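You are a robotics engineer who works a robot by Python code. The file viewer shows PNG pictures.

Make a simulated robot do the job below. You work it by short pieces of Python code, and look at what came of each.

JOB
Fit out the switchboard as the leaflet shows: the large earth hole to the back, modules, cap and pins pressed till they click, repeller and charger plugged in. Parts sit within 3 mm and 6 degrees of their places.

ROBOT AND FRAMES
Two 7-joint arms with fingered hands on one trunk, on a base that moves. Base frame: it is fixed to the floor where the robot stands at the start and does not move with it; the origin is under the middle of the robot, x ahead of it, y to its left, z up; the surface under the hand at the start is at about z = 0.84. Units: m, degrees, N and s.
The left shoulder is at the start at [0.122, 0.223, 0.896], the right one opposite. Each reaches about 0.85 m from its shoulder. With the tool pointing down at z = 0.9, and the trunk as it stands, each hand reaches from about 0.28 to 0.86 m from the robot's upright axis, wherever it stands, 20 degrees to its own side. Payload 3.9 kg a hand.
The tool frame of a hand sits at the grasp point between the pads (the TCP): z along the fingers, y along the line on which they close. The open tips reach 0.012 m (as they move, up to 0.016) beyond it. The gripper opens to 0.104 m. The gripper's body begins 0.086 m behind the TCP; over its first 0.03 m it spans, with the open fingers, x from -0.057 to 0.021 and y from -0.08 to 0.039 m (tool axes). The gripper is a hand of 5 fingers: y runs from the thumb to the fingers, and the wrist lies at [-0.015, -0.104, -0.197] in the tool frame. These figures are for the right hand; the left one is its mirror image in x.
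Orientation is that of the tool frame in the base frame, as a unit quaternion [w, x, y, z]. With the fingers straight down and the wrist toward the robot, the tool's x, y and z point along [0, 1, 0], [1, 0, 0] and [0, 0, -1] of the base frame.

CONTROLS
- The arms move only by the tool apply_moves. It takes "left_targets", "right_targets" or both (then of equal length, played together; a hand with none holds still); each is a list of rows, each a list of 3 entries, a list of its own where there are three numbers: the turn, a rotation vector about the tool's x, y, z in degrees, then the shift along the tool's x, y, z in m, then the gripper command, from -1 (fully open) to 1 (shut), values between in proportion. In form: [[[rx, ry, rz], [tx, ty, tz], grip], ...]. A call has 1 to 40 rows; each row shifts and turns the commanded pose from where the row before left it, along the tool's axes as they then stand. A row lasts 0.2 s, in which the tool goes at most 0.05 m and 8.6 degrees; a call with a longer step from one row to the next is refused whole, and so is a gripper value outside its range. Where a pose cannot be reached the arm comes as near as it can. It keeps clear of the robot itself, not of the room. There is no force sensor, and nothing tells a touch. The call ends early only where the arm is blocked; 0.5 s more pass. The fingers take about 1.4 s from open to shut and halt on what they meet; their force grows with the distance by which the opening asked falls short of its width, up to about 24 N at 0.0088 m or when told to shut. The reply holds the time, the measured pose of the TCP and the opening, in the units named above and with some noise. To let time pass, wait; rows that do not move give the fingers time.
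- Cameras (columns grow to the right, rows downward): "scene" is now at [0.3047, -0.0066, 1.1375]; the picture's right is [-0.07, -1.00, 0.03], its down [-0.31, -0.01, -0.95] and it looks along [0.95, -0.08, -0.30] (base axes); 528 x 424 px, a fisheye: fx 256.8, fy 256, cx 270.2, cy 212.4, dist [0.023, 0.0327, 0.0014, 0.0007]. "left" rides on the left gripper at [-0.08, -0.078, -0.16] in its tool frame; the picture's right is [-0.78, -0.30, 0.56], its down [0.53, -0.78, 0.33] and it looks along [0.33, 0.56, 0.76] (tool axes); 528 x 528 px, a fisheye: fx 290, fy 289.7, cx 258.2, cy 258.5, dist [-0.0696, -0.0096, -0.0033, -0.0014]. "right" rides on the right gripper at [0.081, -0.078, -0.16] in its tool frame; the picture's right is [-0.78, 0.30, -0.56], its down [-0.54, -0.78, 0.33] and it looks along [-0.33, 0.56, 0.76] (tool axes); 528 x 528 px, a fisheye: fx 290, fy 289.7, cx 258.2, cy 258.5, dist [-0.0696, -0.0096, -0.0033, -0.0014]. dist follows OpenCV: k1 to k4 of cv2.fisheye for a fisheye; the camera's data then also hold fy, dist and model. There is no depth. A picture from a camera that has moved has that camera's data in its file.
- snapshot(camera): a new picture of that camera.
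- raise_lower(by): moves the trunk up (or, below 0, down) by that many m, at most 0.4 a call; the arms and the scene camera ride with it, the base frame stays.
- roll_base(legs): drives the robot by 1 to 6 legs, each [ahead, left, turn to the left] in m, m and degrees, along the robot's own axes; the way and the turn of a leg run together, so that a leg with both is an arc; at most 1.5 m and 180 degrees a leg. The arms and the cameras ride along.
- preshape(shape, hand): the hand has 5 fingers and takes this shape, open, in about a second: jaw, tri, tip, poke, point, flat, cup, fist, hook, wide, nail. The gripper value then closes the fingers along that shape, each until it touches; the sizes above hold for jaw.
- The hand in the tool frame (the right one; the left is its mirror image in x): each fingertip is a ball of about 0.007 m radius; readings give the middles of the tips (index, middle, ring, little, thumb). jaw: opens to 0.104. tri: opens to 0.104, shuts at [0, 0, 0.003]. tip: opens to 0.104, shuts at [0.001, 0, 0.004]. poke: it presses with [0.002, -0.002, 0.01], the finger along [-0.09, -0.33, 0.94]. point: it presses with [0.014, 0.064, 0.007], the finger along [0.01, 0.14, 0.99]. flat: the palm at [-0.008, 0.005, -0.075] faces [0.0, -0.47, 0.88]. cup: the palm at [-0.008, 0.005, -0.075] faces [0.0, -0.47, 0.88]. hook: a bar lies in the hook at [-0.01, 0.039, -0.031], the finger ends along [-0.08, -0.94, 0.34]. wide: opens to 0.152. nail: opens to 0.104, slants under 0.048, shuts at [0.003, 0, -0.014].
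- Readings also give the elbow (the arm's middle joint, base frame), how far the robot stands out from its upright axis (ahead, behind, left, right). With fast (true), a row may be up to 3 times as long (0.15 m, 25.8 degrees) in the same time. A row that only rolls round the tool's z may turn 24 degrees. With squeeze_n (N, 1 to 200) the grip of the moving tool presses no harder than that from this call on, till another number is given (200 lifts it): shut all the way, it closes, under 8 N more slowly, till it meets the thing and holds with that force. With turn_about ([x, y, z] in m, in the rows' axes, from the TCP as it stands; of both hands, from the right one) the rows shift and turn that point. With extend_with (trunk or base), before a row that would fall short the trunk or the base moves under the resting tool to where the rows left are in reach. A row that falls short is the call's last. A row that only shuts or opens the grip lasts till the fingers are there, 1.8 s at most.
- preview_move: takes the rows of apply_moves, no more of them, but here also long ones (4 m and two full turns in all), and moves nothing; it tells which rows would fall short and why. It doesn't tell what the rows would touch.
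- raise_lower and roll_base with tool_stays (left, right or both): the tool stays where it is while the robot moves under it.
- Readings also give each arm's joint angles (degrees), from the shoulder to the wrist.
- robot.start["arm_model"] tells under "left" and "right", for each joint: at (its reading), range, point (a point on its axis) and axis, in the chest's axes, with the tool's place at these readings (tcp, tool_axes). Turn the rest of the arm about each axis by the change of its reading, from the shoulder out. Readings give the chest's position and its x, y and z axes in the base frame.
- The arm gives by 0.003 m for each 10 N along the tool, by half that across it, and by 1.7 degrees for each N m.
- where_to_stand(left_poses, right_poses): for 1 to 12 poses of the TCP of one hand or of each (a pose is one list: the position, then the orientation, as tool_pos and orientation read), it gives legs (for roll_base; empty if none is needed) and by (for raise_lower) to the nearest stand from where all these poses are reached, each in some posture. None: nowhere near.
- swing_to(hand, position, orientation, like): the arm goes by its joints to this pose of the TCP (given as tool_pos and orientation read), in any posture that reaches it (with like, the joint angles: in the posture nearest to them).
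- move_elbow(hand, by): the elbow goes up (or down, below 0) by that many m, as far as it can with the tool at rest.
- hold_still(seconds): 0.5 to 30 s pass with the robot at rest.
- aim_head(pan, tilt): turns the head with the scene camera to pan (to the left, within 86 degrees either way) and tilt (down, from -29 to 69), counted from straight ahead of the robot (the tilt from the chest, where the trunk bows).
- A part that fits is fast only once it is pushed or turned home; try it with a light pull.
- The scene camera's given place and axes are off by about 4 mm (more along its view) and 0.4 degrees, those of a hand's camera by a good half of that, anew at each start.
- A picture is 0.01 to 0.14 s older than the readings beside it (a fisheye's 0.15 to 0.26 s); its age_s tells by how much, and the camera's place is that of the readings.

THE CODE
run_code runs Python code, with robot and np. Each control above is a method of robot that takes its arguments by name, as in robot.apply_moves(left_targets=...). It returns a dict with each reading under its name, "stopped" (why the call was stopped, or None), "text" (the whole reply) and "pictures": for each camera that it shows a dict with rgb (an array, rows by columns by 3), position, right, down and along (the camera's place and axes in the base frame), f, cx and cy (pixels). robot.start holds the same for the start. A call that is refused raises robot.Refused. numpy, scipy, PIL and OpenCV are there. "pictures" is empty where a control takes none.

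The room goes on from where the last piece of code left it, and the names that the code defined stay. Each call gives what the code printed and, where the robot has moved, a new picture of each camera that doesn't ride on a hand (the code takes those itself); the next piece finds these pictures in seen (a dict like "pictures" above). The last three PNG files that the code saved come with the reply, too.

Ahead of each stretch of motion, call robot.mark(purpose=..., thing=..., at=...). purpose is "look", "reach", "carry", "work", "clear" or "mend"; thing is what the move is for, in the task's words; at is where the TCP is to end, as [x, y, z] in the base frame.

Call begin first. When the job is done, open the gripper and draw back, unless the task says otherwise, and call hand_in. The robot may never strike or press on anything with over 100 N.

Request:
begin()

```text
The code runs in /workdir/runs/start0.
time_s: 0.0
left_tool_pos: [0.4736, 0.2982, 1.1409]
left_orientation: [0.0, 0.707, 0.707, -0.001]
left_finger_gap: 0.1038
left_shape: jaw
left_fingertips: [[-0.0052, 0.0576, 0.0035], [0.0112, 0.0586, 0.0041], [0.0276, 0.0608, 0.0002], [0.0433, 0.0576, -0.0192], [0.0007, -0.0587, 0.0021]]
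left_joint angles: [168.1, 47.0, -79.3, 78.3, 97.7, -115.3, 34.2]
left_elbow: [0.2571, 0.4491, 1.0931]
right_tool_pos: [0.4474, -0.1731, 1.1272]
right_orientation: [0.0, 0.707, 0.707, 0.0]
right_finger_gap: 0.1035
right_shape: jaw
right_fingertips: [[0.0068, 0.0572, 0.0028], [-0.0111, 0.0588, 0.004], [-0.0281, 0.059, 0.0], [-0.0435, 0.0569, -0.019], [0.0007, -0.0592, 0.0024]]
right_joint angles: [166.1, 36.3, -74.0, 87.4, -77.5, 115.3, -124.3]
right_elbow: [0.2842, -0.4015, 1.1181]
trunk travel left (down, up): [-0.05, 0.341]
robot x, y, heading: [-0.001, 0.0005, -0.0]
stands out: [0.55, 0.457, 0.52, 0.476]
chest position: [0.0879, 0.0, 0.9106]
chest axes: [[0.9162, -0.0002, -0.4007], [0.0, 1.0, -0.0005], [0.4007, 0.0004, 0.9162]]
head pan, tilt: [-4.6, -5.8]
at 0 s; pictures: scene
```

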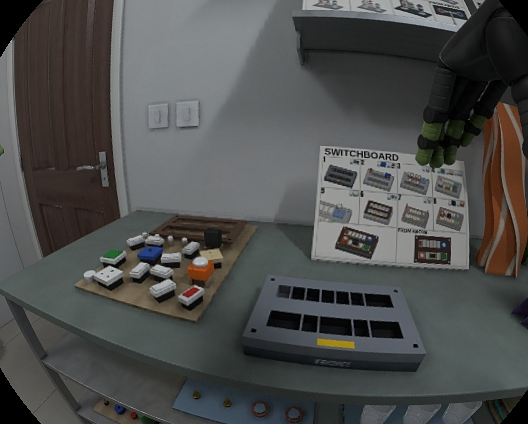

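```python
import cv2, numpy as np, os
from PIL import Image
print(robot.start.keys())
print(robot.start['text'])
print(robot.start['arm_model'])
P={}
for c in ['scene','left','right']:
    r=robot.snapshot(camera=c)
    p=r['pictures'][c]
    P[c]=p
    print(c,{k:v for k,v in p.items() if k!='rgb'})
def save(p,name,scale=2,crop=None):
    im=p['rgb'] if isinstance(p,dict) else p
    if crop is not None:
        x0,y0,x1,y1=crop; im=im[y0:y1,x0:x1]
    im=cv2.resize(im,None,fx=scale,fy=scale,interpolation=cv2.INTER_CUBIC)
    Image.fromarray(im).save(name)
save(P['scene'],'s.png',3)
save(P['left'],'l.png',2)
save(P['right'],'r.png',2)
```

```text
dict_keys(['stopped', 'text', 'time_s', 'left_tool_pos', 'left_orientation', 'left_finger_gap', 'left_shape', 'left_fingertips', 'left_joint angles', 'left_elbow', 'right_tool_pos', 'right_orientation', 'right_finger_gap', 'right_shape', 'right_fingertips', 'right_joint angles', 'right_elbow', 'trunk travel left (down, up)', 'robot x, y, heading', 'stands out', 'chest position', 'chest axes', 'head pan, tilt', 'pictures', 'arm_model'])
time_s: 0.0
left_tool_pos: [0.4736, 0.2982, 1.1409]
left_orientation: [0.0, 0.707, 0.707, -0.001]
left_finger_gap: 0.1038
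left_shape: jaw
left_fingertips: [[-0.0052, 0.0576, 0.0035], [0.0112, 0.0586, 0.0041], [0.0276, 0.0608, 0.0002], [0.0433, 0.0576, -0.0192], [0.0007, -0.0587, 0.0021]]
left_joint angles: [168.1, 47.0, -79.3, 78.3, 97.7, -115.3, 34.2]
left_elbow: [0.2571, 0.4491, 1.0931]
right_tool_pos: [0.4474, -0.1731, 1.1272]
right_orientation: [0.0, 0.707, 0.707, 0.0]
right_finger_gap: 0.1035
right_shape: jaw
right_fingertips: [[0.0068, 0.0572, 0.0028], [-0.0111, 0.0588, 0.004], [-0.0281, 0.059, 0.0], [-0.0435, 0.0569, -0.019], [0.0007, -0.0592, 0.0024]]
right_joint angles: [166.1, 36.3, -74.0, 87.4, -77.5, 115.3, -124.3]
right_elbow: [0.2842, -0.4015, 1.1181]
trunk travel left (down, up): [-0.05, 0.341]
robot x, y, heading: [-0.001, 0.0005, -0.0]
stands out: [0.55, 0.457, 0.52, 0.476]
chest position: [0.0879, 0.0, 0.9106]
chest axes: [[0.9162, -0.0002, -0.4007], [0.0, 1.0, -0.0005], [0.4007, 0.0004, 0.9162]]
head pan, tilt: [-4.6, -5.8]
{'left': {'at': [168.15, 47.03, -79.3, 78.31, 97.74, -115.32, 34.18], 'range': [[-66.0, 170.0], [-23.0, 147.0], [-147.0, 147.0], [2.0, 144.0], [-164.0, 164.0], [-115.0, 115.0], [-172.0, 172.0]], 'point': [[0.0374, 0.1531, 0.0], [0.0374, 0.2226, 0.0], [0.0509, 0.2945, 0.0656], [0.0819, 0.4488, 0.2336], [0.084, 0.4167, 0.327], [0.0826, 0.3123, 0.5041], [0.1305, 0.3123, 0.4772]], 'axis': [[0.0002, -1.0, -0.0004], [-0.9792, -0.0003, 0.2028], [-0.1381, -0.7314, -0.6678], [0.9898, -0.1263, -0.0663], [0.0071, 0.508, -0.8613], [-0.2745, -0.8273, -0.4902], [-0.8722, -0.0004, 0.4891]], 'slides': [False, False, False, False, False, False, False], 'tcp': [0.2575, 0.2974, 0.3656], 'tool_axes': [[-0.0003, 1.0, 0.0003], [0.9156, 0.0002, 0.4022], [0.4022, 0.0004, -0.9156]]}, 'right': {'at': [166.08, 36.27, -74.0, 87.38, -77.46, 115.29, -124.28], 'range': [[-66.0, 170.0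], [-23.0, 147.0], [-147.0, 147.0], [2.0, 144.0], [-164.0, 164.0], [-115.0, 115.0], [-172.0, 172.0]], 'point': [[0.0374, -0.154, -0.0002], [0.0374, -0.2235, -0.0002], [0.0563, -0.2816, 0.0767], [0.0977, -0.4019, 0.2686], [0.0897, -0.3422, 0.3469], [0.0642, -0.1886, 0.4813], [0.1122, -0.1886, 0.4544]], 'axis': [[0.0002, -1.0, -0.0004], [0.9713, 0.0003, -0.2379], [0.192, -0.5919, 0.7828], [-0.9724, -0.2225, 0.0702], [-0.1237, 0.7468, 0.6534], [-0.4043, 0.5634, -0.7205], [0.8722, 0.0004, -0.4891]], 'slides': [False, False, False, False, False, False, False], 'tcp': [0.2392, -0.1735, 0.3427], 'tool_axes': [[-0.0002, 1.0, 0.0005], [0.9155, 0.0, 0.4022], [0.4022, 0.0005, -0.9155]]}}
scene {'position': array([ 0.3047, -0.0066,  1.1375]), 'right': array([-0.0737, -0.9967,  0.0327]), 'down': array([-0.3063, -0.0086, -0.9519]), 'along': array([ 0.9491, -0.0801, -0.3047]), 'f': 256.8, 'cx': 270.2, 'cy': 212.4, 'fy': 256.0, 'dist': array([0.023 , 0.0327, 0.0014, 0.0007]), 'model': 'fisheye', 'age_s': 0.247}
left {'position': array([0.397 , 0.218 , 1.3022]), 'right': array([-0.2949, -0.7768, -0.5564]), 'down': array([-0.7779,  0.5333, -0.3323]), 'along': array([ 0.5549,  0.3349, -0.7615]), 'f': 290.0, 'cx': 258.2, 'cy': 258.5, 'fy': 289.7, 'dist': array([-0.0696, -0.0096, -0.0033, -0.0014]), 'model': 'fisheye', 'age_s': 0.179}
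right {'position': array([ 0.3701, -0.092 ,  1.2875]), 'right': array([ 0.2961, -0.7755,  0.5576]), 'down': array([-0.7763, -0.5356, -0.3326]), 'along': array([ 0.5565, -0.3344, -0.7606]), 'f': 290.0, 'cx': 258.2, 'cy': 258.5, 'fy': 289.7, 'dist': array([-0.0696, -0.0096, -0.0033, -0.0014]), 'model': 'fisheye', 'age_s': 0.195}
at 0 s; pictures: s.png, l.png, r.png
```

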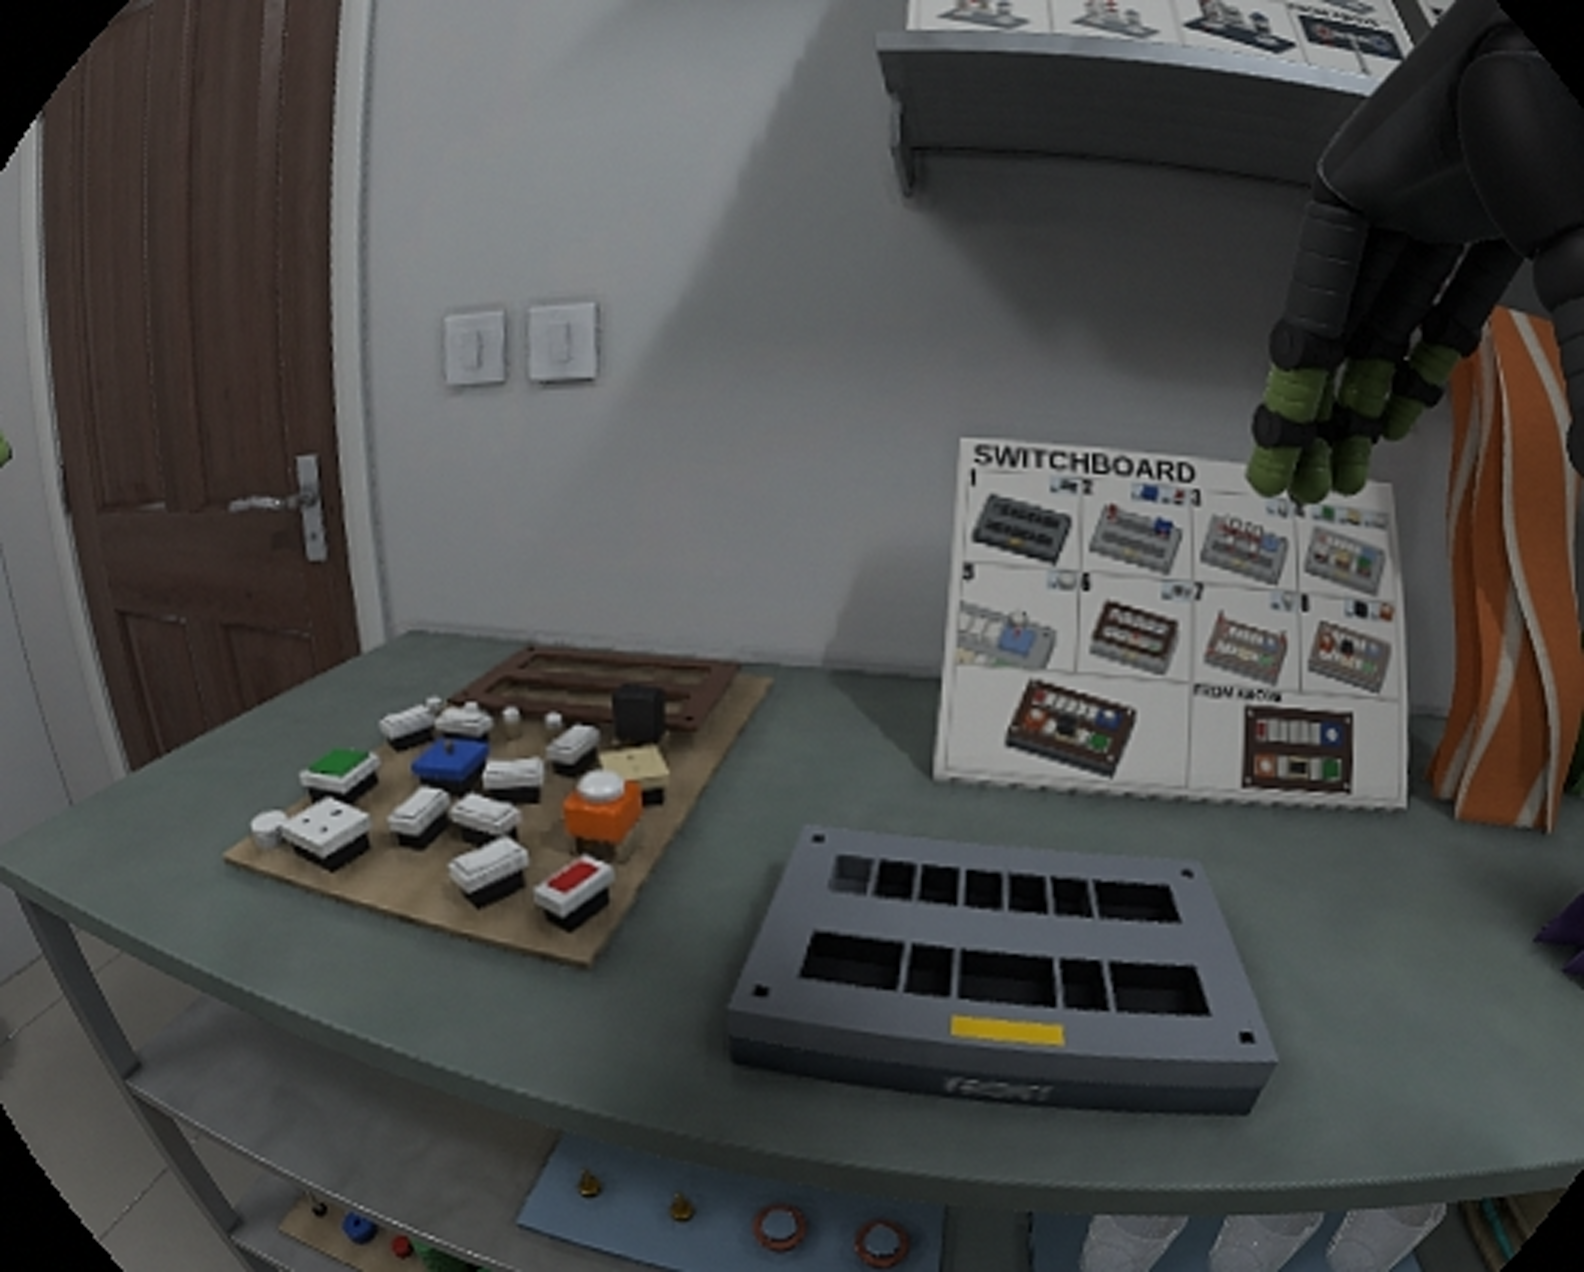

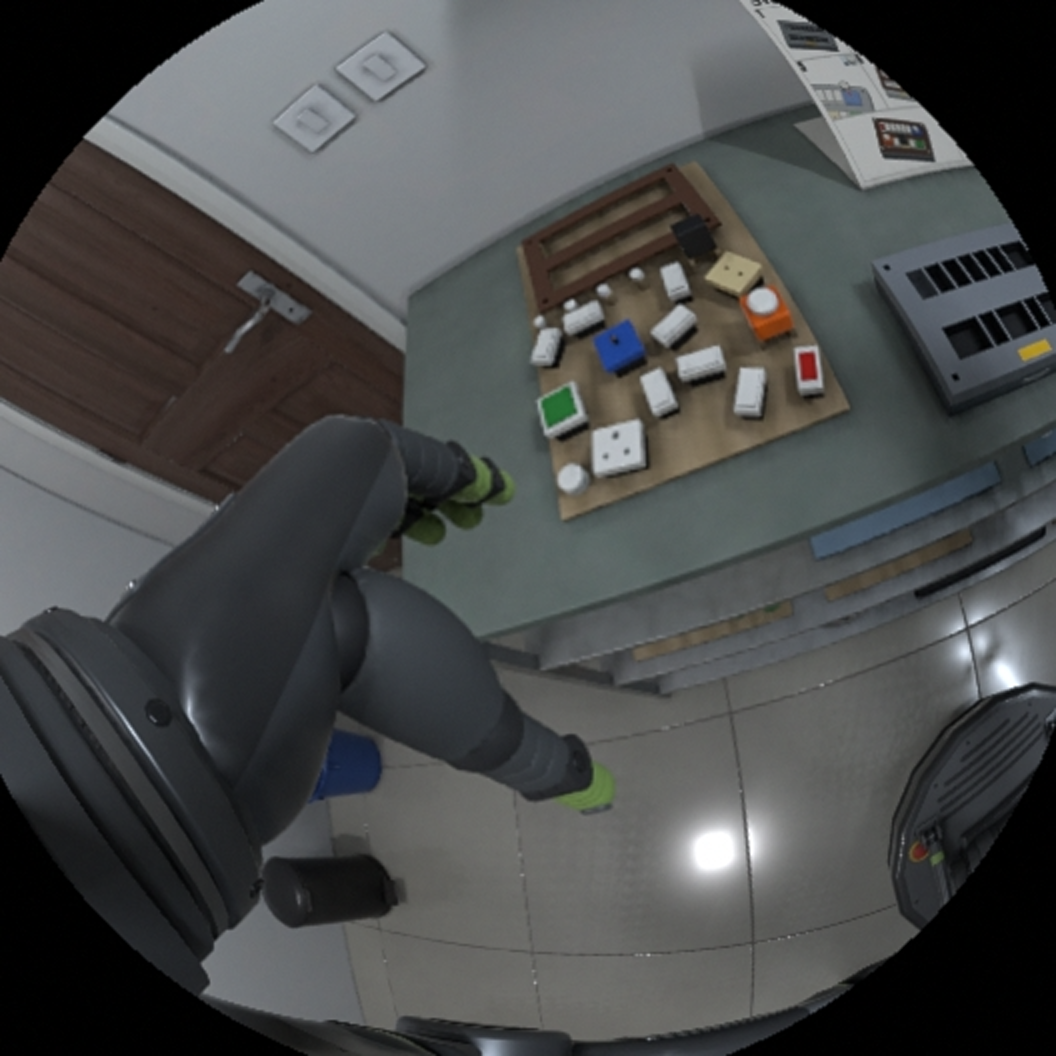

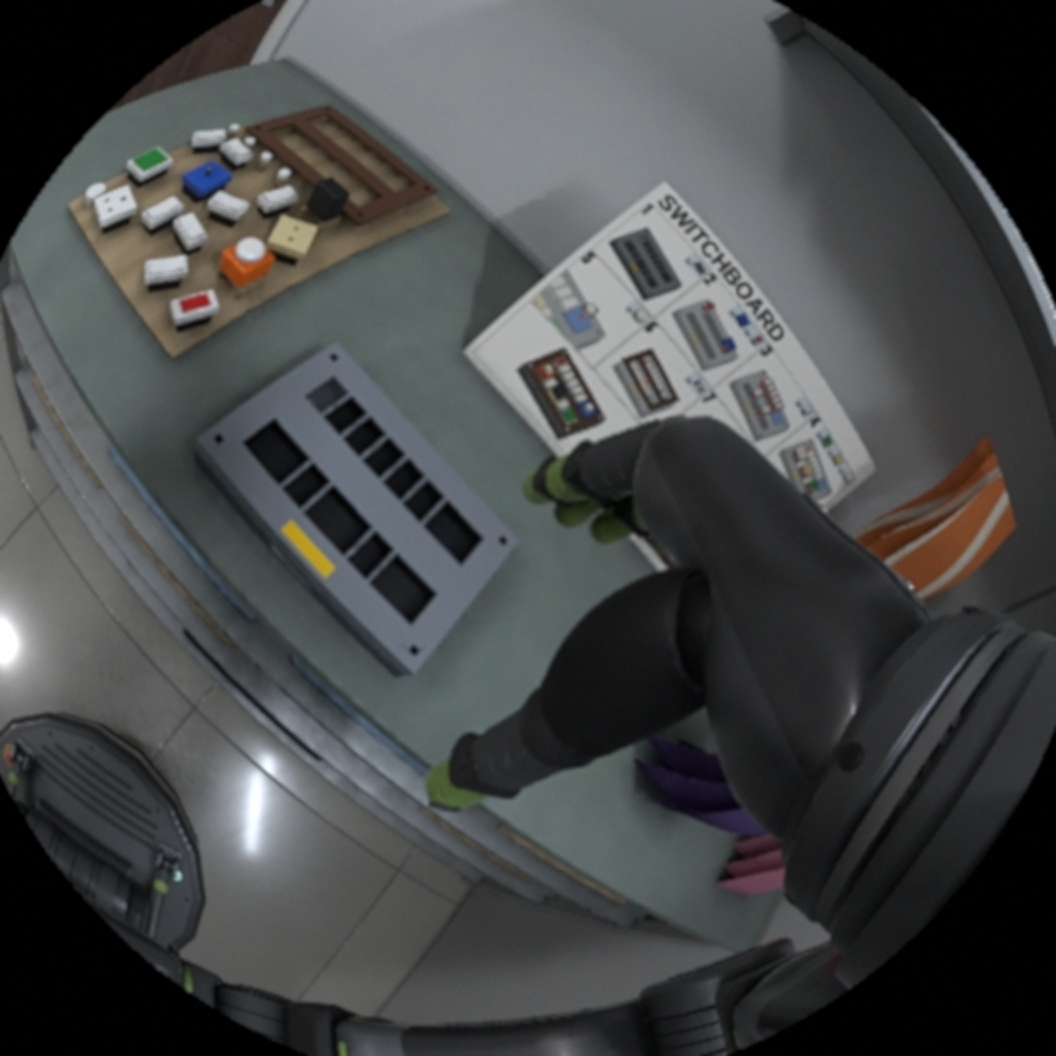

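```python
from scipy.spatial.transform import Rotation as Rot
def snap(c,n=1):
    ims=[];ps=[]
    for i in range(n):
        p=robot.snapshot(camera=c)['pictures'][c]; ims.append(p['rgb'].astype(np.float32)); ps.append(p)
    q=dict(ps[-1]); q['rgb']=np.clip(np.mean(ims,0)+.5,0,255).astype(np.uint8); q['frgb']=np.mean(ims,0)
    for k in ['position','right','down','along']:
        q[k]=np.mean([p[k] for p in ps],0)
    q['cam']=c
    return q
def camR(p):
    M=np.array([p['right'],p['down'],p['along']]).T
    u,s,vt=np.linalg.svd(M); return u@vt
def proj(p,X):
    X=np.asarray(X,float); sh=X.shape[:-1]; X=X.reshape(-1,3)
    c=(X-p['position'])@camR(p)
    r=np.hypot(c[:,0],c[:,1])+1e-12; th=np.arctan2(r,c[:,2]); k=p['dist']
    td=th*(1+k[0]*th**2+k[1]*th**4+k[2]*th**6+k[3]*th**8)
    u=p['f']*td*c[:,0]/r+p['cx']; v=p['fy']*td*c[:,1]/r+p['cy']
    return np.stack([u,v],-1).reshape(*sh,2)
def ray(p,uv):
    uv=np.asarray(uv,float); sh=uv.shape[:-1]; uv=uv.reshape(-1,2)
    x=(uv[:,0]-p['cx'])/p['f']; y=(uv[:,1]-p['cy'])/p['fy']; td=np.hypot(x,y)+1e-12; th=td.copy(); k=p['dist']
    for i in range(20):
        f=th*(1+k[0]*th**2+k[1]*th**4+k[2]*th**6+k[3]*th**8)-td
        df=1+3*k[0]*th**2+5*k[1]*th**4+7*k[2]*th**6+9*k[3]*th**8
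        th-=f/df
    d=np.stack([np.sin(th)*x/td,np.sin(th)*y/td,np.cos(th)],-1)
    return (d@camR(p).T).reshape(*sh,3)
def onz(p,uv,z):
    d=ray(p,uv); t=(z-p['position'][2])/d[...,2]
    return p['position']+d*t[...,None]
def tri(obs):
    A=np.zeros((3,3));b=np.zeros(3)
    for p,uv in obs:
        d=ray(p,uv); M=np.eye(3)-np.outer(d,d); A+=M; b+=M@p['position']
    X=np.linalg.solve(A,b)
    return X,[np.round(proj(p,X)-np.array(uv),1) for p,uv in obs]
def warp(p,O,U,V,w,h,interp=cv2.INTER_CUBIC):
    ii,jj=np.meshgrid(np.arange(w),np.arange(h))
    X=np.asarray(O)+ii[...,None]*np.asarray(U)+jj[...,None]*np.asarray(V)
    uv=proj(p,X).astype(np.float32)
    src=p.get('frgb',p['rgb'])
    return np.clip(cv2.remap(src.astype(np.float32),uv[...,0],uv[...,1],interp),0,255).astype(np.uint8)
S0=snap('scene',10);L0=snap('left',10);R0=snap('right',10)
for nm,a,b in [('TL',(961/3,438/3),(665/2,181/2)),('BL',(934/3,777/3),(464/2,351/2)),('TR',(1391/3,483/3),(874/2,467/2))]:
    print(nm,tri([(S0,a),(R0,b)]))
for nm,a,b,c in [('holeBL',(818/3,838/3),(333/2,357/2),(886/2,267/2)),('holeFL',(761/3,991/3),(219/2,439/2),(955/2,377/2)),('matFR',(590/3,965/3),(174/2,356/2),(849/2,408/2)),('matFL',(224/3,857/3),(69/2,208/2),(562/2,519/2)),('matBR',(772/3,680/3),(449/2,210/2),(697/2,162/2))]:
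    print(nm,tri([(S0,a),(R0,b),(L0,c)]))
for nm,a,b in [('holeBR',(1187/3,873/3),(503/2,540/2)),('holeFR',(1247/3,1037/3),(414/2,650/2))]:
    print(nm,tri([(S0,a),(R0,b)]))
save(S0,'s.png',9,(305,140,475,275))
```

```text
TL (array([ 0.97472513, -0.19163173,  1.10877029]), [array([0.4, 0.2]), array([-0.2, -0.5])])
BL (array([ 0.8355252 , -0.15432681,  0.85035534]), [array([0.1, 0.1]), array([-0.1, -0.2])])
TR (array([ 0.84215933, -0.56408408,  1.1145134 ]), [array([-0.4, -0.1]), array([0.1, 0.5])])
holeBL (array([ 0.70190331, -0.04826242,  0.8790361 ]), [array([-0.4,  1.1]), array([ 0.4, -1. ]), array([ 0.5, -0.3])])
holeFL (array([ 0.56976207, -0.01227185,  0.87915418]), [array([0.4, 1. ]), array([-0.2, -1. ]), array([ 0.2, -0.4])])
matFR (array([0.62646893, 0.08204756, 0.84244025]), [array([-0.4,  0.7]), array([-0.2,  0.1]), array([-0.1, -1. ])])
matFL (array([0.70410433, 0.37474331, 0.83626512]), [array([-0.5,  1.8]), array([ 0.2, -1.3]), array([ 0.7, -1.2])])
matBR (array([ 1.05928721, -0.02801806,  0.84510299]), [array([-1. ,  0.7]), array([0.2, 0.2]), array([ 0.1, -1.1])])
holeBR (array([ 0.63567504, -0.26431663,  0.88535562]), [array([0.2, 0.1]), array([-0.1, -0.3])])
holeFR (array([ 0.50713175, -0.22905206,  0.88297347]), [array([0.4, 0.2]), array([-0.1, -0.4])])
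at 0 s; pictures: s.png
```

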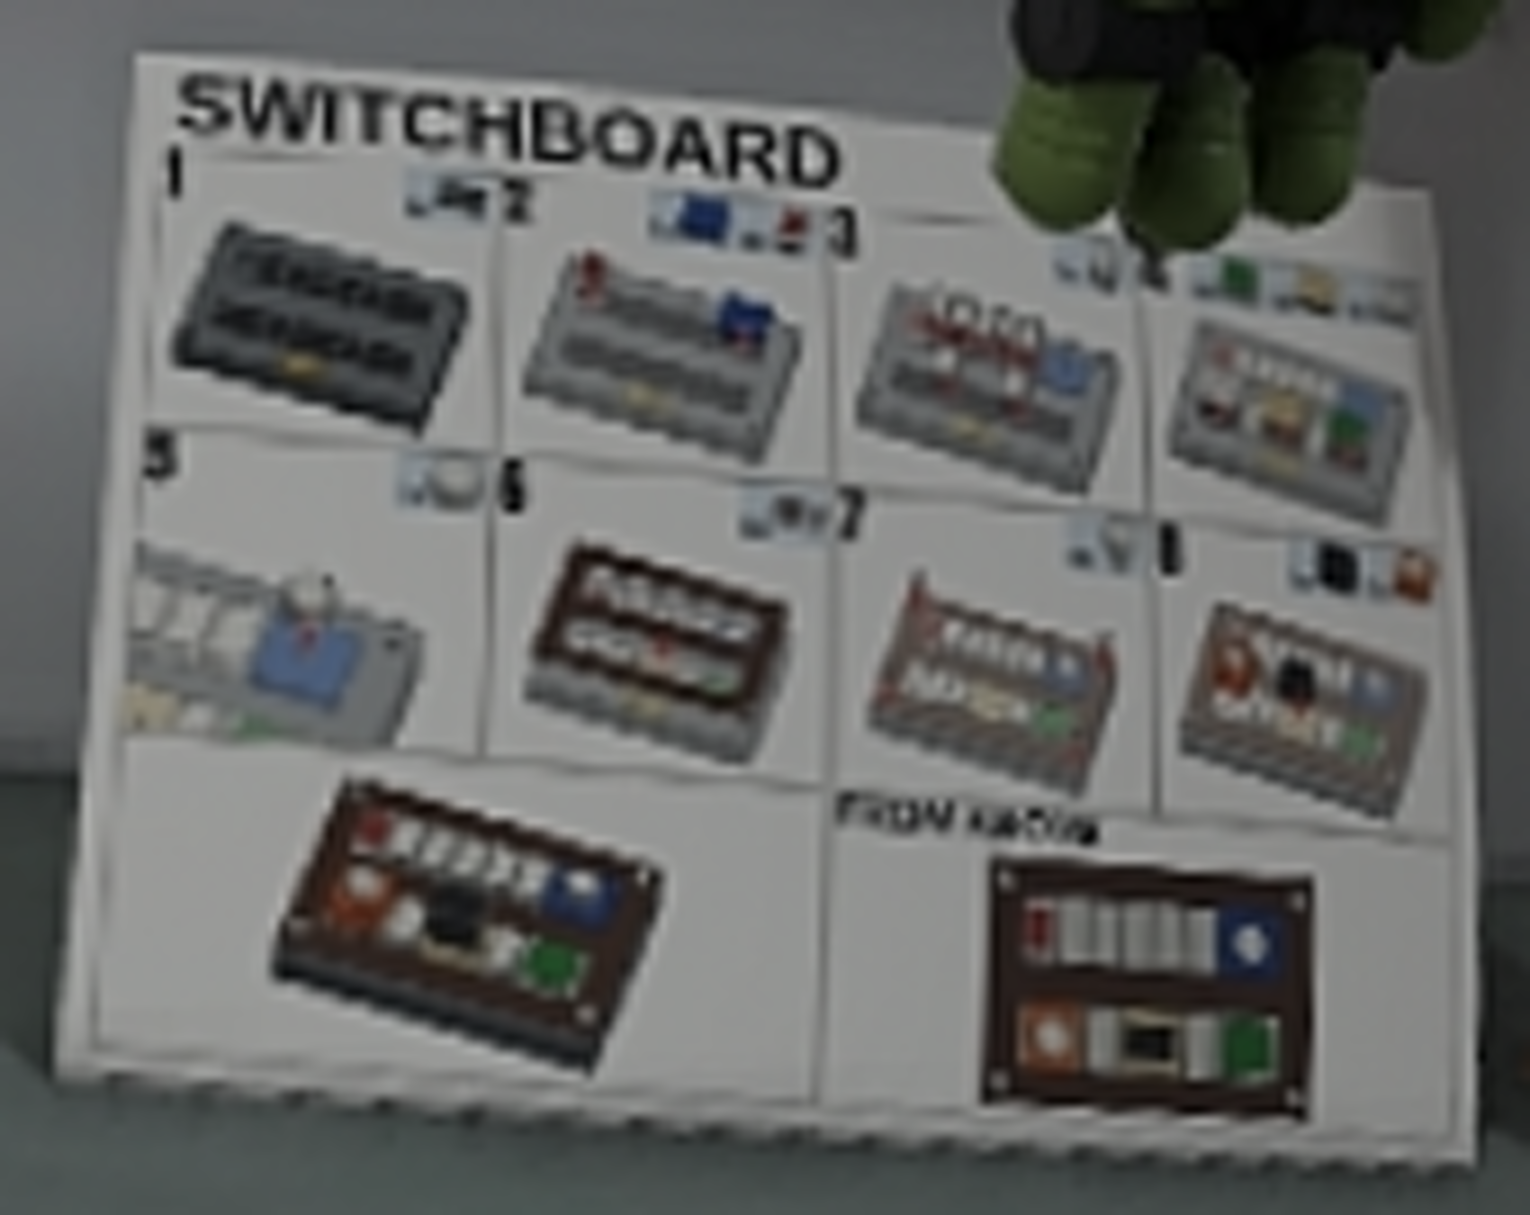

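```python
def top(p,cx,cy,z,size=(0.3,0.3),res=0.0005,ang=0,grid=None):
    # picture: up = +x(rotated by ang), right = -y
    a=np.radians(ang); ex=np.array([np.cos(a),np.sin(a),0]); ey=np.array([-np.sin(a),np.cos(a),0])
    w=int(round(size[0]/res)); h=int(round(size[1]/res))
    O=np.array([cx,cy,z])+ex*size[1]/2+ey*size[0]/2
    im=warp(p,O,-ey*res,-ex*res,w,h)
    def back(u,v): return O-ey*res*u-ex*res*v
    return im,back
def gam(im,g=0.7):
    return (255*(im/255.)**g).astype(np.uint8)
im,bk=top(L0,0.88,0.17,0.868,(0.4,0.56),0.0004,ang=-15); Image.fromarray(im).save('a.png')
im,bk=top(R0,0.60,-0.14,0.88,(0.32,0.22),0.00025,ang=-16); Image.fromarray(gam(im)).save('b.png')
save(gam(S0['rgb']),'s.png',8,(70,205,265,330))
```

```text
at 0 s; pictures: a.png, b.png, s.png
```

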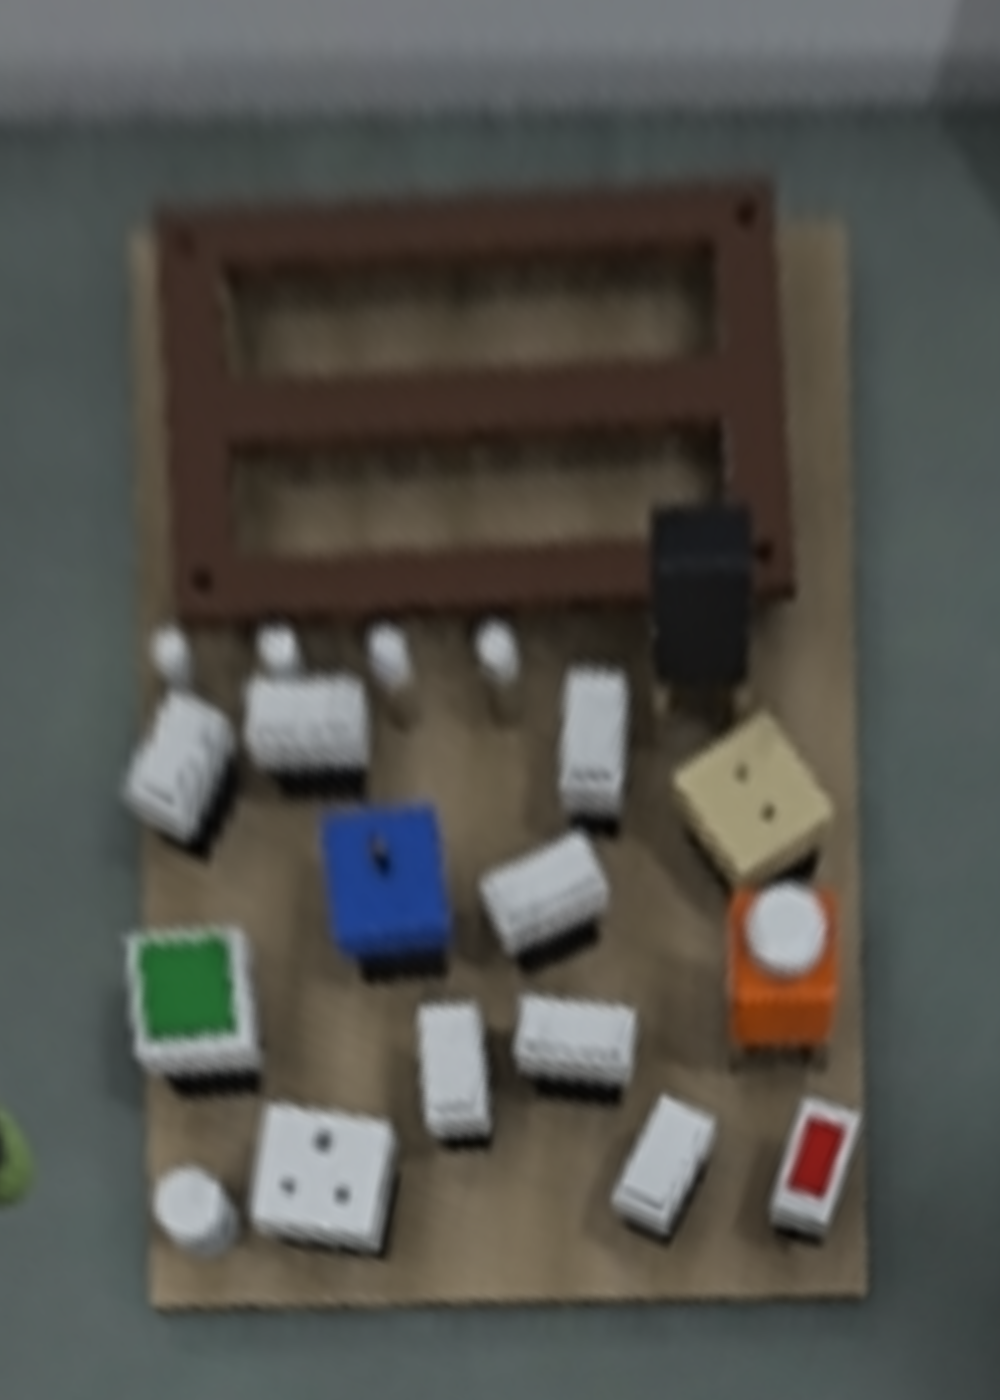

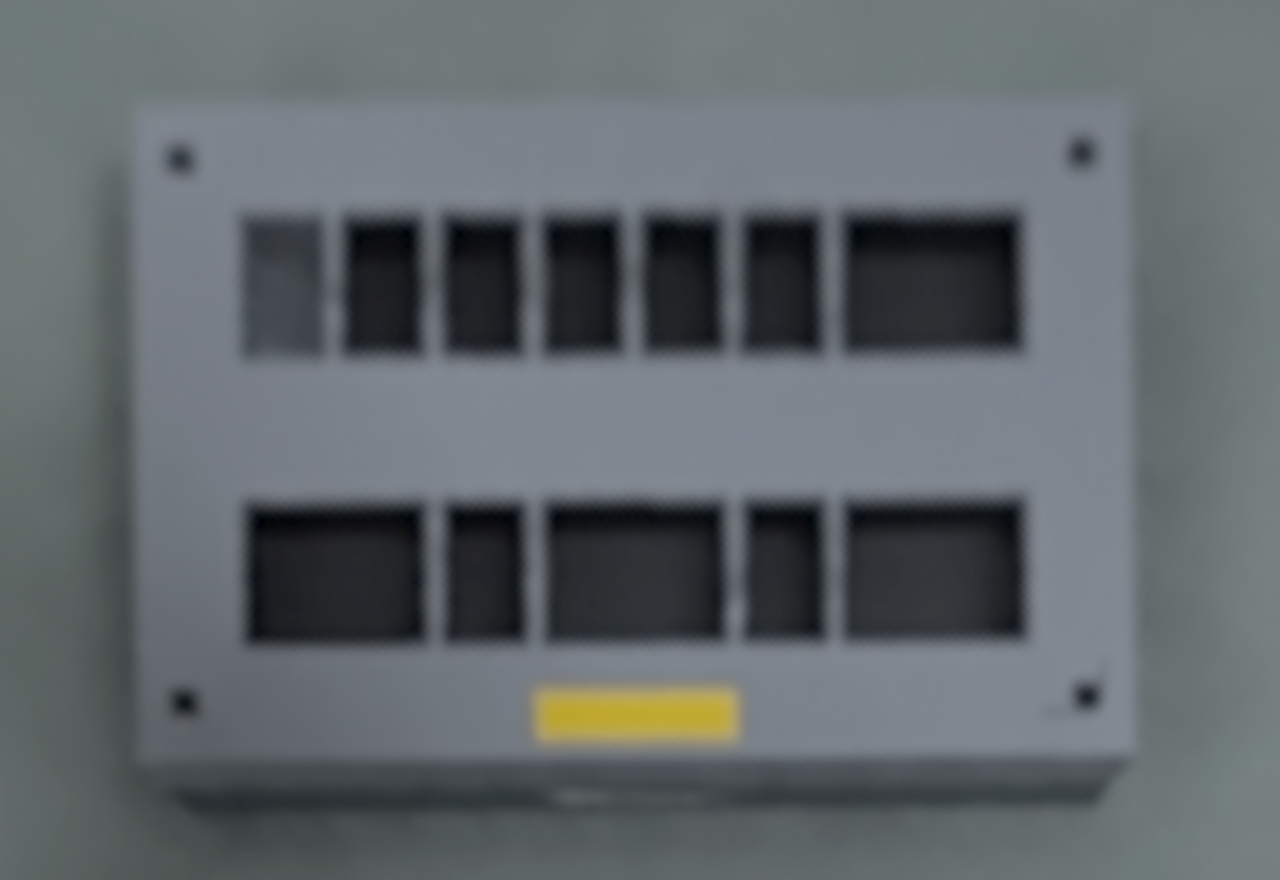

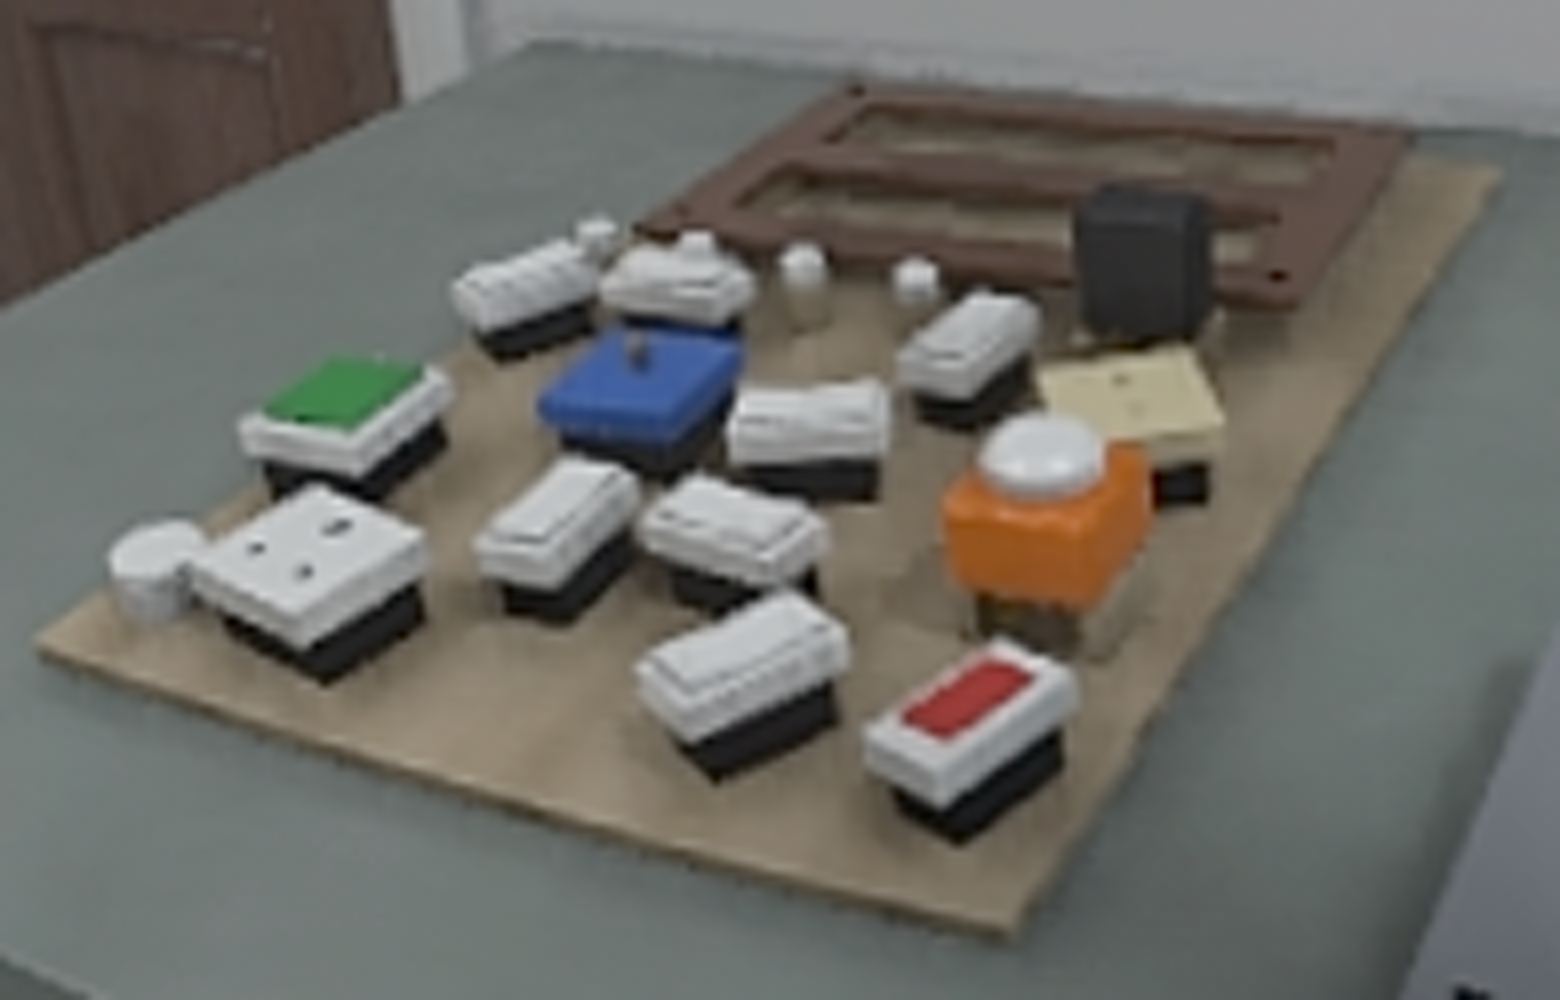

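```python
A0=np.radians(-15.5)
EU=np.array([np.cos(A0),np.sin(A0),0]);EV=np.array([-np.sin(A0),np.cos(A0),0]);EZ=np.array([0,0,1.])
RW=np.array([EU,EV,EZ]).T
def toW(X): return np.asarray(X)@RW
def fromW(X): return np.asarray(X)@RW.T
np.set_printoptions(precision=4,suppress=True,linewidth=160)
print('edge',toW(onz(S0,np.array([(0,866),(400,1040),(800,1150),(1200,1183),(1580,1162)])/3,0.84)))
print('edge L',toW(onz(L0,np.array([(480,637),(800,530),(1040,430)])/2,0.84)))
print('corner',toW(onz(S0,np.array([(410,630),(1450,718)])/3,0.84)))
for z in [0.2,0.3,0.4]:
    print(z,onz(L0,np.array([(890,860),(920,770),(975,705),(1040,685)])/2,z),onz(R0,np.array([(50,714),(120,740),(185,810),(204,890)])/2,z))
print('estop',tri([(L0,(919/2,851/2)),(R0,(8/2,755/2))]))
print('shelf corner', toW(tri([(L0,(541/2,668/2)),(S0,(130/3,1080/3))])[0]))
print('shelf corner', toW(tri([(L0,(615/2,685/2)),(S0,(232/3,1232/3))])[0]))
def quat(R):
    q=Rot.from_matrix(R).as_quat(); return [float(q[3]),float(q[0]),float(q[1]),float(q[2])]
def qR(q): return Rot.from_quat([q[1],q[2],q[3],q[0]]).as_matrix()
RD=np.array([[0,1,0],[1,0,0],[0,0,-1.]]).T
def Rdown(yaw): return Rot.from_euler('z',yaw,degrees=True).as_matrix()@RD
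def pose(w,yaw): return list(map(float,fromW(w)))+quat(Rdown(yaw-15.5))
poses=[pose([0.655,-0.045,0.89],0),pose([0.585,-0.045,0.89],0),pose([0.655,0.115,0.89],0),pose([0.63,0.27,0.865],-20),pose([0.74,0.41,0.865],5),pose([0.80,0.52,0.865],-30),pose([0.80,0.46,0.865],-90),pose([0.94,0.41,0.86],0),pose([0.69,0.37,0.865],-90)]
print(robot.where_to_stand(left_poses=poses)['text'])
```

```text
edge [[ 0.4812  0.7177  0.84  ]
 [ 0.4968  0.3153  0.84  ]
 [ 0.4977  0.1101  0.84  ]
 [ 0.5001 -0.0652  0.84  ]
 [ 0.4998 -0.274   0.84  ]]
edge L [[0.4763 0.6579 0.84  ]
 [0.4887 0.3286 0.84  ]
 [0.4921 0.0519 0.84  ]]
corner [[ 1.0814  0.7706  0.84  ]
 [ 1.1214 -0.571   0.84  ]]
0.2 [[ 0.0801  0.2475  0.2   ]
 [ 0.2257  0.1367  0.2   ]
 [ 0.2683 -0.0157  0.2   ]
 [ 0.1934 -0.1759  0.2   ]] [[ 0.2161  0.1461  0.2   ]
 [ 0.266  -0.006   0.2   ]
 [ 0.2122 -0.1688  0.2   ]
 [ 0.0658 -0.2524  0.2   ]]
0.3 [[ 0.1088  0.2448  0.3   ]
 [ 0.2413  0.1441  0.3   ]
 [ 0.28    0.0055  0.3   ]
 [ 0.2119 -0.1402  0.3   ]] [[ 0.2302  0.1242  0.3   ]
 [ 0.2756 -0.0139  0.3   ]
 [ 0.2267 -0.1617  0.3   ]
 [ 0.0938 -0.2377  0.3   ]]
0.4 [[ 0.1376  0.2421  0.4   ]
 [ 0.2568  0.1515  0.4   ]
 [ 0.2917  0.0267  0.4   ]
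 [ 0.2304 -0.1044  0.4   ]] [[ 0.2444  0.1023  0.4   ]
 [ 0.2852 -0.0218  0.4   ]
 [ 0.2413 -0.1547  0.4   ]
 [ 0.1217 -0.2229  0.4   ]]
estop (array([0.0855, 0.1891, 0.2828]), [array([-0. , -0.1]), array([-0. ,  0.1])])
shelf corner [0.4995 0.7437 0.5762]
shelf corner [0.4971 0.7374 0.3246]
legs: [[0.225, 0.075, 0.0], [0.0, 0.0, -30.0]]
by: 0.0
at 0 s; pictures: scene
```

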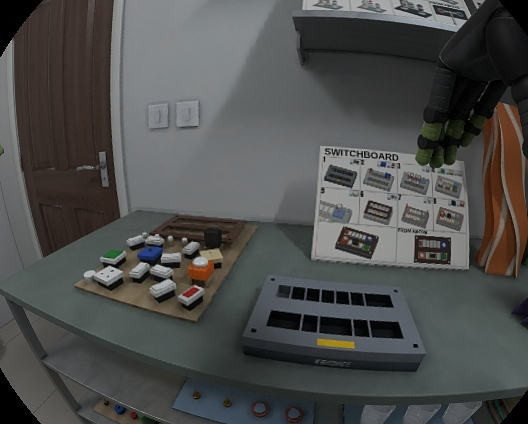

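```python
from scipy.optimize import least_squares
AM=robot.start['arm_model']
def fk(h,q):
    m=AM[h]; T=np.eye(4); pts=[]
    for i in range(7):
        a=np.array(m['axis'][i]); a=a/np.linalg.norm(a); p=np.array(m['point'][i])
        pts.append(T[:3,:3]@p+T[:3,3])
        R=Rot.from_rotvec(a*np.radians(q[i]-m['at'][i])).as_matrix()
        Ti=np.eye(4);Ti[:3,:3]=R;Ti[:3,3]=p-R@p; T=T@Ti
    return T[:3,:3]@np.array(m['tcp'])+T[:3,3], T[:3,:3]@np.array(m['tool_axes']).T, np.array(pts)
def ik(h,pos,R,cp,cR,q0,w=0.002):
    pc=cR.T@(pos-cp); Rc=cR.T@R; rg=np.array(AM[h]['range']); mid=rg.mean(1); half=(rg[:,1]-rg[:,0])/2
    def f(q):
        p,Rr,_=fk(h,q)
        return np.r_[(p-pc)*100,Rot.from_matrix(Rr@Rc.T).as_rotvec()*20,w*10*((q-mid)/half)**3]
    s=least_squares(f,np.clip(q0,rg[:,0]+.1,rg[:,1]-.1),bounds=(rg[:,0],rg[:,1]),max_nfev=60)
    e=f(s.x); return s.x,np.linalg.norm(e[:3])*10,cp+cR@fk(h,s.x)[2][3]
st=robot.start
cp=np.array(st['chest position']);cR=np.array(st['chest axes']).T
print(cp+cR@fk('left',st['left_joint angles'])[0],cp+cR@fk('left',st['left_joint angles'])[2][3])
for nm,a,b,c in [('covBR',(1400/8+70,128/8+205),(428/2,187/2),(671/2,171/2)),('covFL',(680/8+70,215/8+205),(253/2,130/2),(545/2,301/2)),('covFR',(1277/8+70,276/8+205),(360/2,214/2),(714/2,222/2))]:
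    X,e=tri([(S0,a),(R0,b),(L0,c)]);print(nm,toW(X),e)
im,bk=top(L0,0.88,0.17,0.868,(0.4,0.56),0.0004,ang=-15)
pl={'cov':(475,400),'swA':(178,760),'swB':(305,715),'swC':(595,730),'swD':(543,885),'swE':(452,1060),'swF':(577,1030),'swG':(665,1160),'ind':(815,1160),'blue':(385,868),'green':(188,988),'sock3':(325,1170),'sock2':(752,793),'cap':(192,1205)}
for k,v in pl.items(): print(k,toW(bk(*v)))
tests=[([0.655,-0.045,0.89],0),([0.585,-0.045,0.89],0),([0.55,-0.085,0.89],0),([0.655,0.115,0.95],0),([0.63,0.27,0.865],-20),([0.74,0.44,0.865],5),([0.79,0.52,0.865],-30),([0.81,0.47,0.865],-90),([0.81,0.47,0.865],90),([0.94,0.41,0.86],0),([0.68,0.37,0.865],-90),([0.68,0.37,0.865],90)]
for (bu,bv,hd,dz,pit,dx) in [(0.16,0.05,-15.5,0,23.6,0),(0.16,0.05,-15.5,0.15,10,-0.04),(0.17,0.12,-30,0.15,10,-0.04)]:
    Rb=Rot.from_euler('z',hd,degrees=True).as_matrix()
    c2=fromW([bu,bv,0])+Rb@(cp+[dx,0,dz]); R2=Rb@Rot.from_euler('y',pit,degrees=True).as_matrix()
    print('stand',bu,bv,hd,dz)
    for w,y in tests:
        q,e,el=ik('left',fromW(w),Rdown(y-15.5),c2,R2,np.array([120,40,-70,60,97,-80,34.]))
        print(w,y,np.round(q),round(e,1),toW(el))
```

```text
[0.4707 0.2974 1.142 ] [0.2568 0.4488 1.0916]
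covBR [1.009  0.2952 0.8633] [array([-2.4,  1.8]), array([0.6, 0.2]), array([ 0.6, -2.4])]
covFL [0.8557 0.5181 0.8611] [array([-1.5,  1.1]), array([ 1.3, -1.1]), array([ 1.1, -0.5])]
covFR [0.8598 0.2859 0.8682] [array([-0.7,  1.1]), array([-0.7,  0.4]), array([-0.3, -2. ])]
cov [0.9225 0.41   0.868 ]
swA [0.7774 0.5276 0.868 ]
swB [0.7959 0.4769 0.868 ]
swC [0.7909 0.3609 0.868 ]
swD [0.7287 0.3811 0.868 ]
swE [0.6584 0.4169 0.868 ]
swF [0.6708 0.367  0.868 ]
swG [0.6191 0.3314 0.868 ]
ind [0.6197 0.2714 0.868 ]
blue [0.735  0.4444 0.868 ]
green [0.6863 0.5228 0.868 ]
sock3 [0.614  0.4673 0.868 ]
sock2 [0.7662 0.2979 0.868 ]
cap [0.5995 0.5204 0.868 ]
stand 0.16 0.05 -15.5 0
[0.655, -0.045, 0.89] 0 [146.   3. -87.  97.  86. -93.  93.] 0.0 [0.5588 0.2725 1.0722]
[0.585, -0.045, 0.89] 0 [150.   2. -84. 107.  92. -96. 104.] 0.0 [0.5431 0.2663 1.0946]
[0.55, -0.085, 0.89] 0 [153.  -6. -82. 103.  94. -97. 109.] 0.0 [0.5299 0.2205 1.1045]
[0.655, 0.115, 0.95] 0 [ 147.   30.  -79.  110.   91. -100.   80.] 0.0 [0.5243 0.4194 1.0615]
[0.63, 0.27, 0.865] -20 [125.  67. -66. 129.  91. -87.  43.] 0.0 [0.4201 0.568  0.9335]
[0.74, 0.44, 0.865] 5 [121.  71. -68. 102.  77. -87.  34.] 0.0 [0.4021 0.5772 0.919 ]
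[0.79, 0.52, 0.865] -30 [119.  64. -65.  65.  97. -86. -27.] 0.0 [0.4402 0.5591 0.9209]
[0.81, 0.47, 0.865] -90 [ 132.   31. -111.    7.  141. -115. -102.] 6.1 [0.5585 0.4272 0.9821]
[0.81, 0.47, 0.865] 90 [ 143.   40. -112.   67.   75. -110.  105.] 0.0 [0.5141 0.47   1.018 ]
[0.94, 0.41, 0.86] 0 [123.  36. -72.  46.  73. -76.   8.] 0.0 [0.5543 0.4487 0.947 ]
[0.68, 0.37, 0.865] -90 [122.  64. -71.  86. 126. -99. -57.] 0.0 [0.4384 0.5597 0.9255]
[0.68, 0.37, 0.865] 90 [ 160.   44. -121.  105.   97. -115.  136.] 0.0 [0.4599 0.4885 1.0675]
stand 0.16 0.05 -15.5 0.15
[0.655, -0.045, 0.89] 0 [116.   3. -99. 101.  67. -84. 101.] 0.0 [0.5611 0.2679 1.1413]
[0.585, -0.045, 0.89] 0 [ 122.   -0. -101.  112.   72.  -86.  114.] 0.0 [0.5505 0.2524 1.1717]
[0.55, -0.085, 0.89] 0 [123.  -9. -99. 109.  75. -88. 119.] 0.0 [0.5404 0.2029 1.1784]
[0.655, 0.115, 0.95] 0 [122.  32. -96. 120.  72. -85.  89.] 0.0 [0.5118 0.4301 1.1617]
[0.63, 0.27, 0.865] -20 [ 88.  70. -75. 131.  64. -68.  45.] 0.0 [0.374  0.5736 1.0333]
[0.74, 0.44, 0.865] 5 [ 85.  72. -70. 102.  65. -66.  38.] 0.0 [0.3638 0.5774 1.0289]
[0.79, 0.52, 0.865] -30 [ 86.  63. -65.  63.  99. -67. -35.] 0.0 [0.4081 0.5555 1.0226]
[0.81, 0.47, 0.865] -90 [  99.   30.  -55.    7.   90. -104. -109.] 10.6 [0.5355 0.4246 1.0597]
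[0.81, 0.47, 0.865] 90 [ 107.   39. -103.   63.   65. -100.  111.] 0.0 [0.5094 0.4642 1.0843]
[0.94, 0.41, 0.86] 0 [ 91.  30. -59.  37.  62. -62.   3.] 0.0 [0.5351 0.4214 1.0185]
[0.68, 0.37, 0.865] -90 [ 86.  63. -69.  84. 118. -85. -69.] 0.0 [0.406  0.5567 1.023 ]
[0.68, 0.37, 0.865] 90 [ 121.   45. -118.  104.   81. -105.  144.] 0.0 [0.476  0.4906 1.1359]
stand 0.17 0.12 -30 0.15
[0.655, -0.045, 0.89] 0 [ 118.    7. -103.  103.   71.  -89.  111.] 0.0 [0.6156 0.2584 1.1533]
[0.585, -0.045, 0.89] 0 [ 124.    2. -104.  112.   77.  -89.  124.] 0.0 [0.5969 0.2318 1.1857]
[0.55, -0.085, 0.89] 0 [ 125.   -7. -102.  106.   80.  -91.  127.] 0.0 [0.5776 0.1835 1.1874]
[0.655, 0.115, 0.95] 0 [ 128.   37. -100.  127.   76.  -91.  103.] 0.0 [0.5889 0.4288 1.1789]
[0.63, 0.27, 0.865] -20 [ 127.   81. -116.  144.   61.  -68.   63.] 2.2 [0.4506 0.6089 1.0772]
[0.74, 0.44, 0.865] 5 [ 67.  93. -57. 120.  63. -65.  53.] 0.0 [0.3946 0.6307 1.064 ]
[0.79, 0.52, 0.865] -30 [ 55.  91. -44.  88. 104. -56. -22.] 0.0 [0.407  0.6271 1.0568]
[0.81, 0.47, 0.865] -90 [ 89.  66. -69.  54. 117. -94. -85.] 0.0 [0.5237 0.5606 1.0334]
[0.81, 0.47, 0.865] 90 [ 115.   60. -111.   85.   69. -106.  126.] 0.0 [0.5465 0.5358 1.0945]
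[0.94, 0.41, 0.86] 0 [ 89.  59. -72.  70.  66. -63.  27.] 0.0 [0.5532 0.5302 1.0254]
[0.68, 0.37, 0.865] -90 [ 70.  86. -56. 104. 121. -74. -61.] 0.0 [0.4294 0.6189 1.0429]
[0.68, 0.37, 0.865] 90 [ 128.   58. -123.  118.   86. -110.  158.] 0.0 [0.5401 0.5324 1.1326]
at 0 s; pictures: none, as the robot has not moved
```

```python
ST={}
def upd(r):
    for k,v in r.items():
        if k not in ('pictures','text'): ST[k]=v
    if r.get('stopped'): print('STOPPED',r['stopped'])
    return r
upd(robot.start)
robot.mark(purpose='reach',thing='stand at the table for the modules',at=[0.4736,0.2982,1.1409])
r=upd(robot.raise_lower(by=0.15,tool_stays='both'))
print(r['text'])
S1=snap('scene',6);print(S1['position'],S1['along'])
r=robot.snapshot(camera='left');print(r.keys());print(r['text'])
```

```text
time_s: 2.9
left_tool_pos: [0.473, 0.2985, 1.1389]
left_orientation: [0.0, 0.707, 0.707, -0.002]
left_finger_gap: 0.1038
left_shape: jaw
left_fingertips: [[-0.0052, 0.0576, 0.0035], [0.0112, 0.0586, 0.0041], [0.0276, 0.0608, 0.0002], [0.0433, 0.0576, -0.0192], [0.0007, -0.0587, 0.0021]]
left_joint angles: [138.0, 61.2, -91.8, 103.3, 92.0, -90.9, 42.1]
left_elbow: [0.1815, 0.4979, 1.1918]
right_tool_pos: [0.4473, -0.1731, 1.128]
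right_orientation: [0.0, 0.707, 0.707, -0.002]
right_finger_gap: 0.1035
right_shape: jaw
right_fingertips: [[0.0068, 0.0572, 0.0028], [-0.0111, 0.0588, 0.004], [-0.0281, 0.059, 0.0], [-0.0435, 0.0569, -0.019], [0.0007, -0.0592, 0.0024]]
right_joint angles: [135.6, 47.6, -87.5, 111.9, -88.0, 92.9, -115.6]
right_elbow: [0.2334, -0.4513, 1.225]
trunk travel left (down, up): [-0.2, 0.191]
robot x, y, heading: [-0.001, 0.0005, -0.0]
stands out: [0.55, 0.415, 0.569, 0.516]
chest position: [0.0105, -0.0004, 1.0821]
chest axes: [[0.9911, -0.0001, -0.1331], [0.0, 1.0, -0.0005], [0.1331, 0.0005, 0.9911]]
head pan, tilt: [-4.6, -5.8]
[ 0.1554 -0.0065  1.3597] [ 0.9963 -0.08   -0.0317]
dict_keys(['stopped', 'text', 'taken', 'pictures'])
taken
at 3 s; pictures: scene
```

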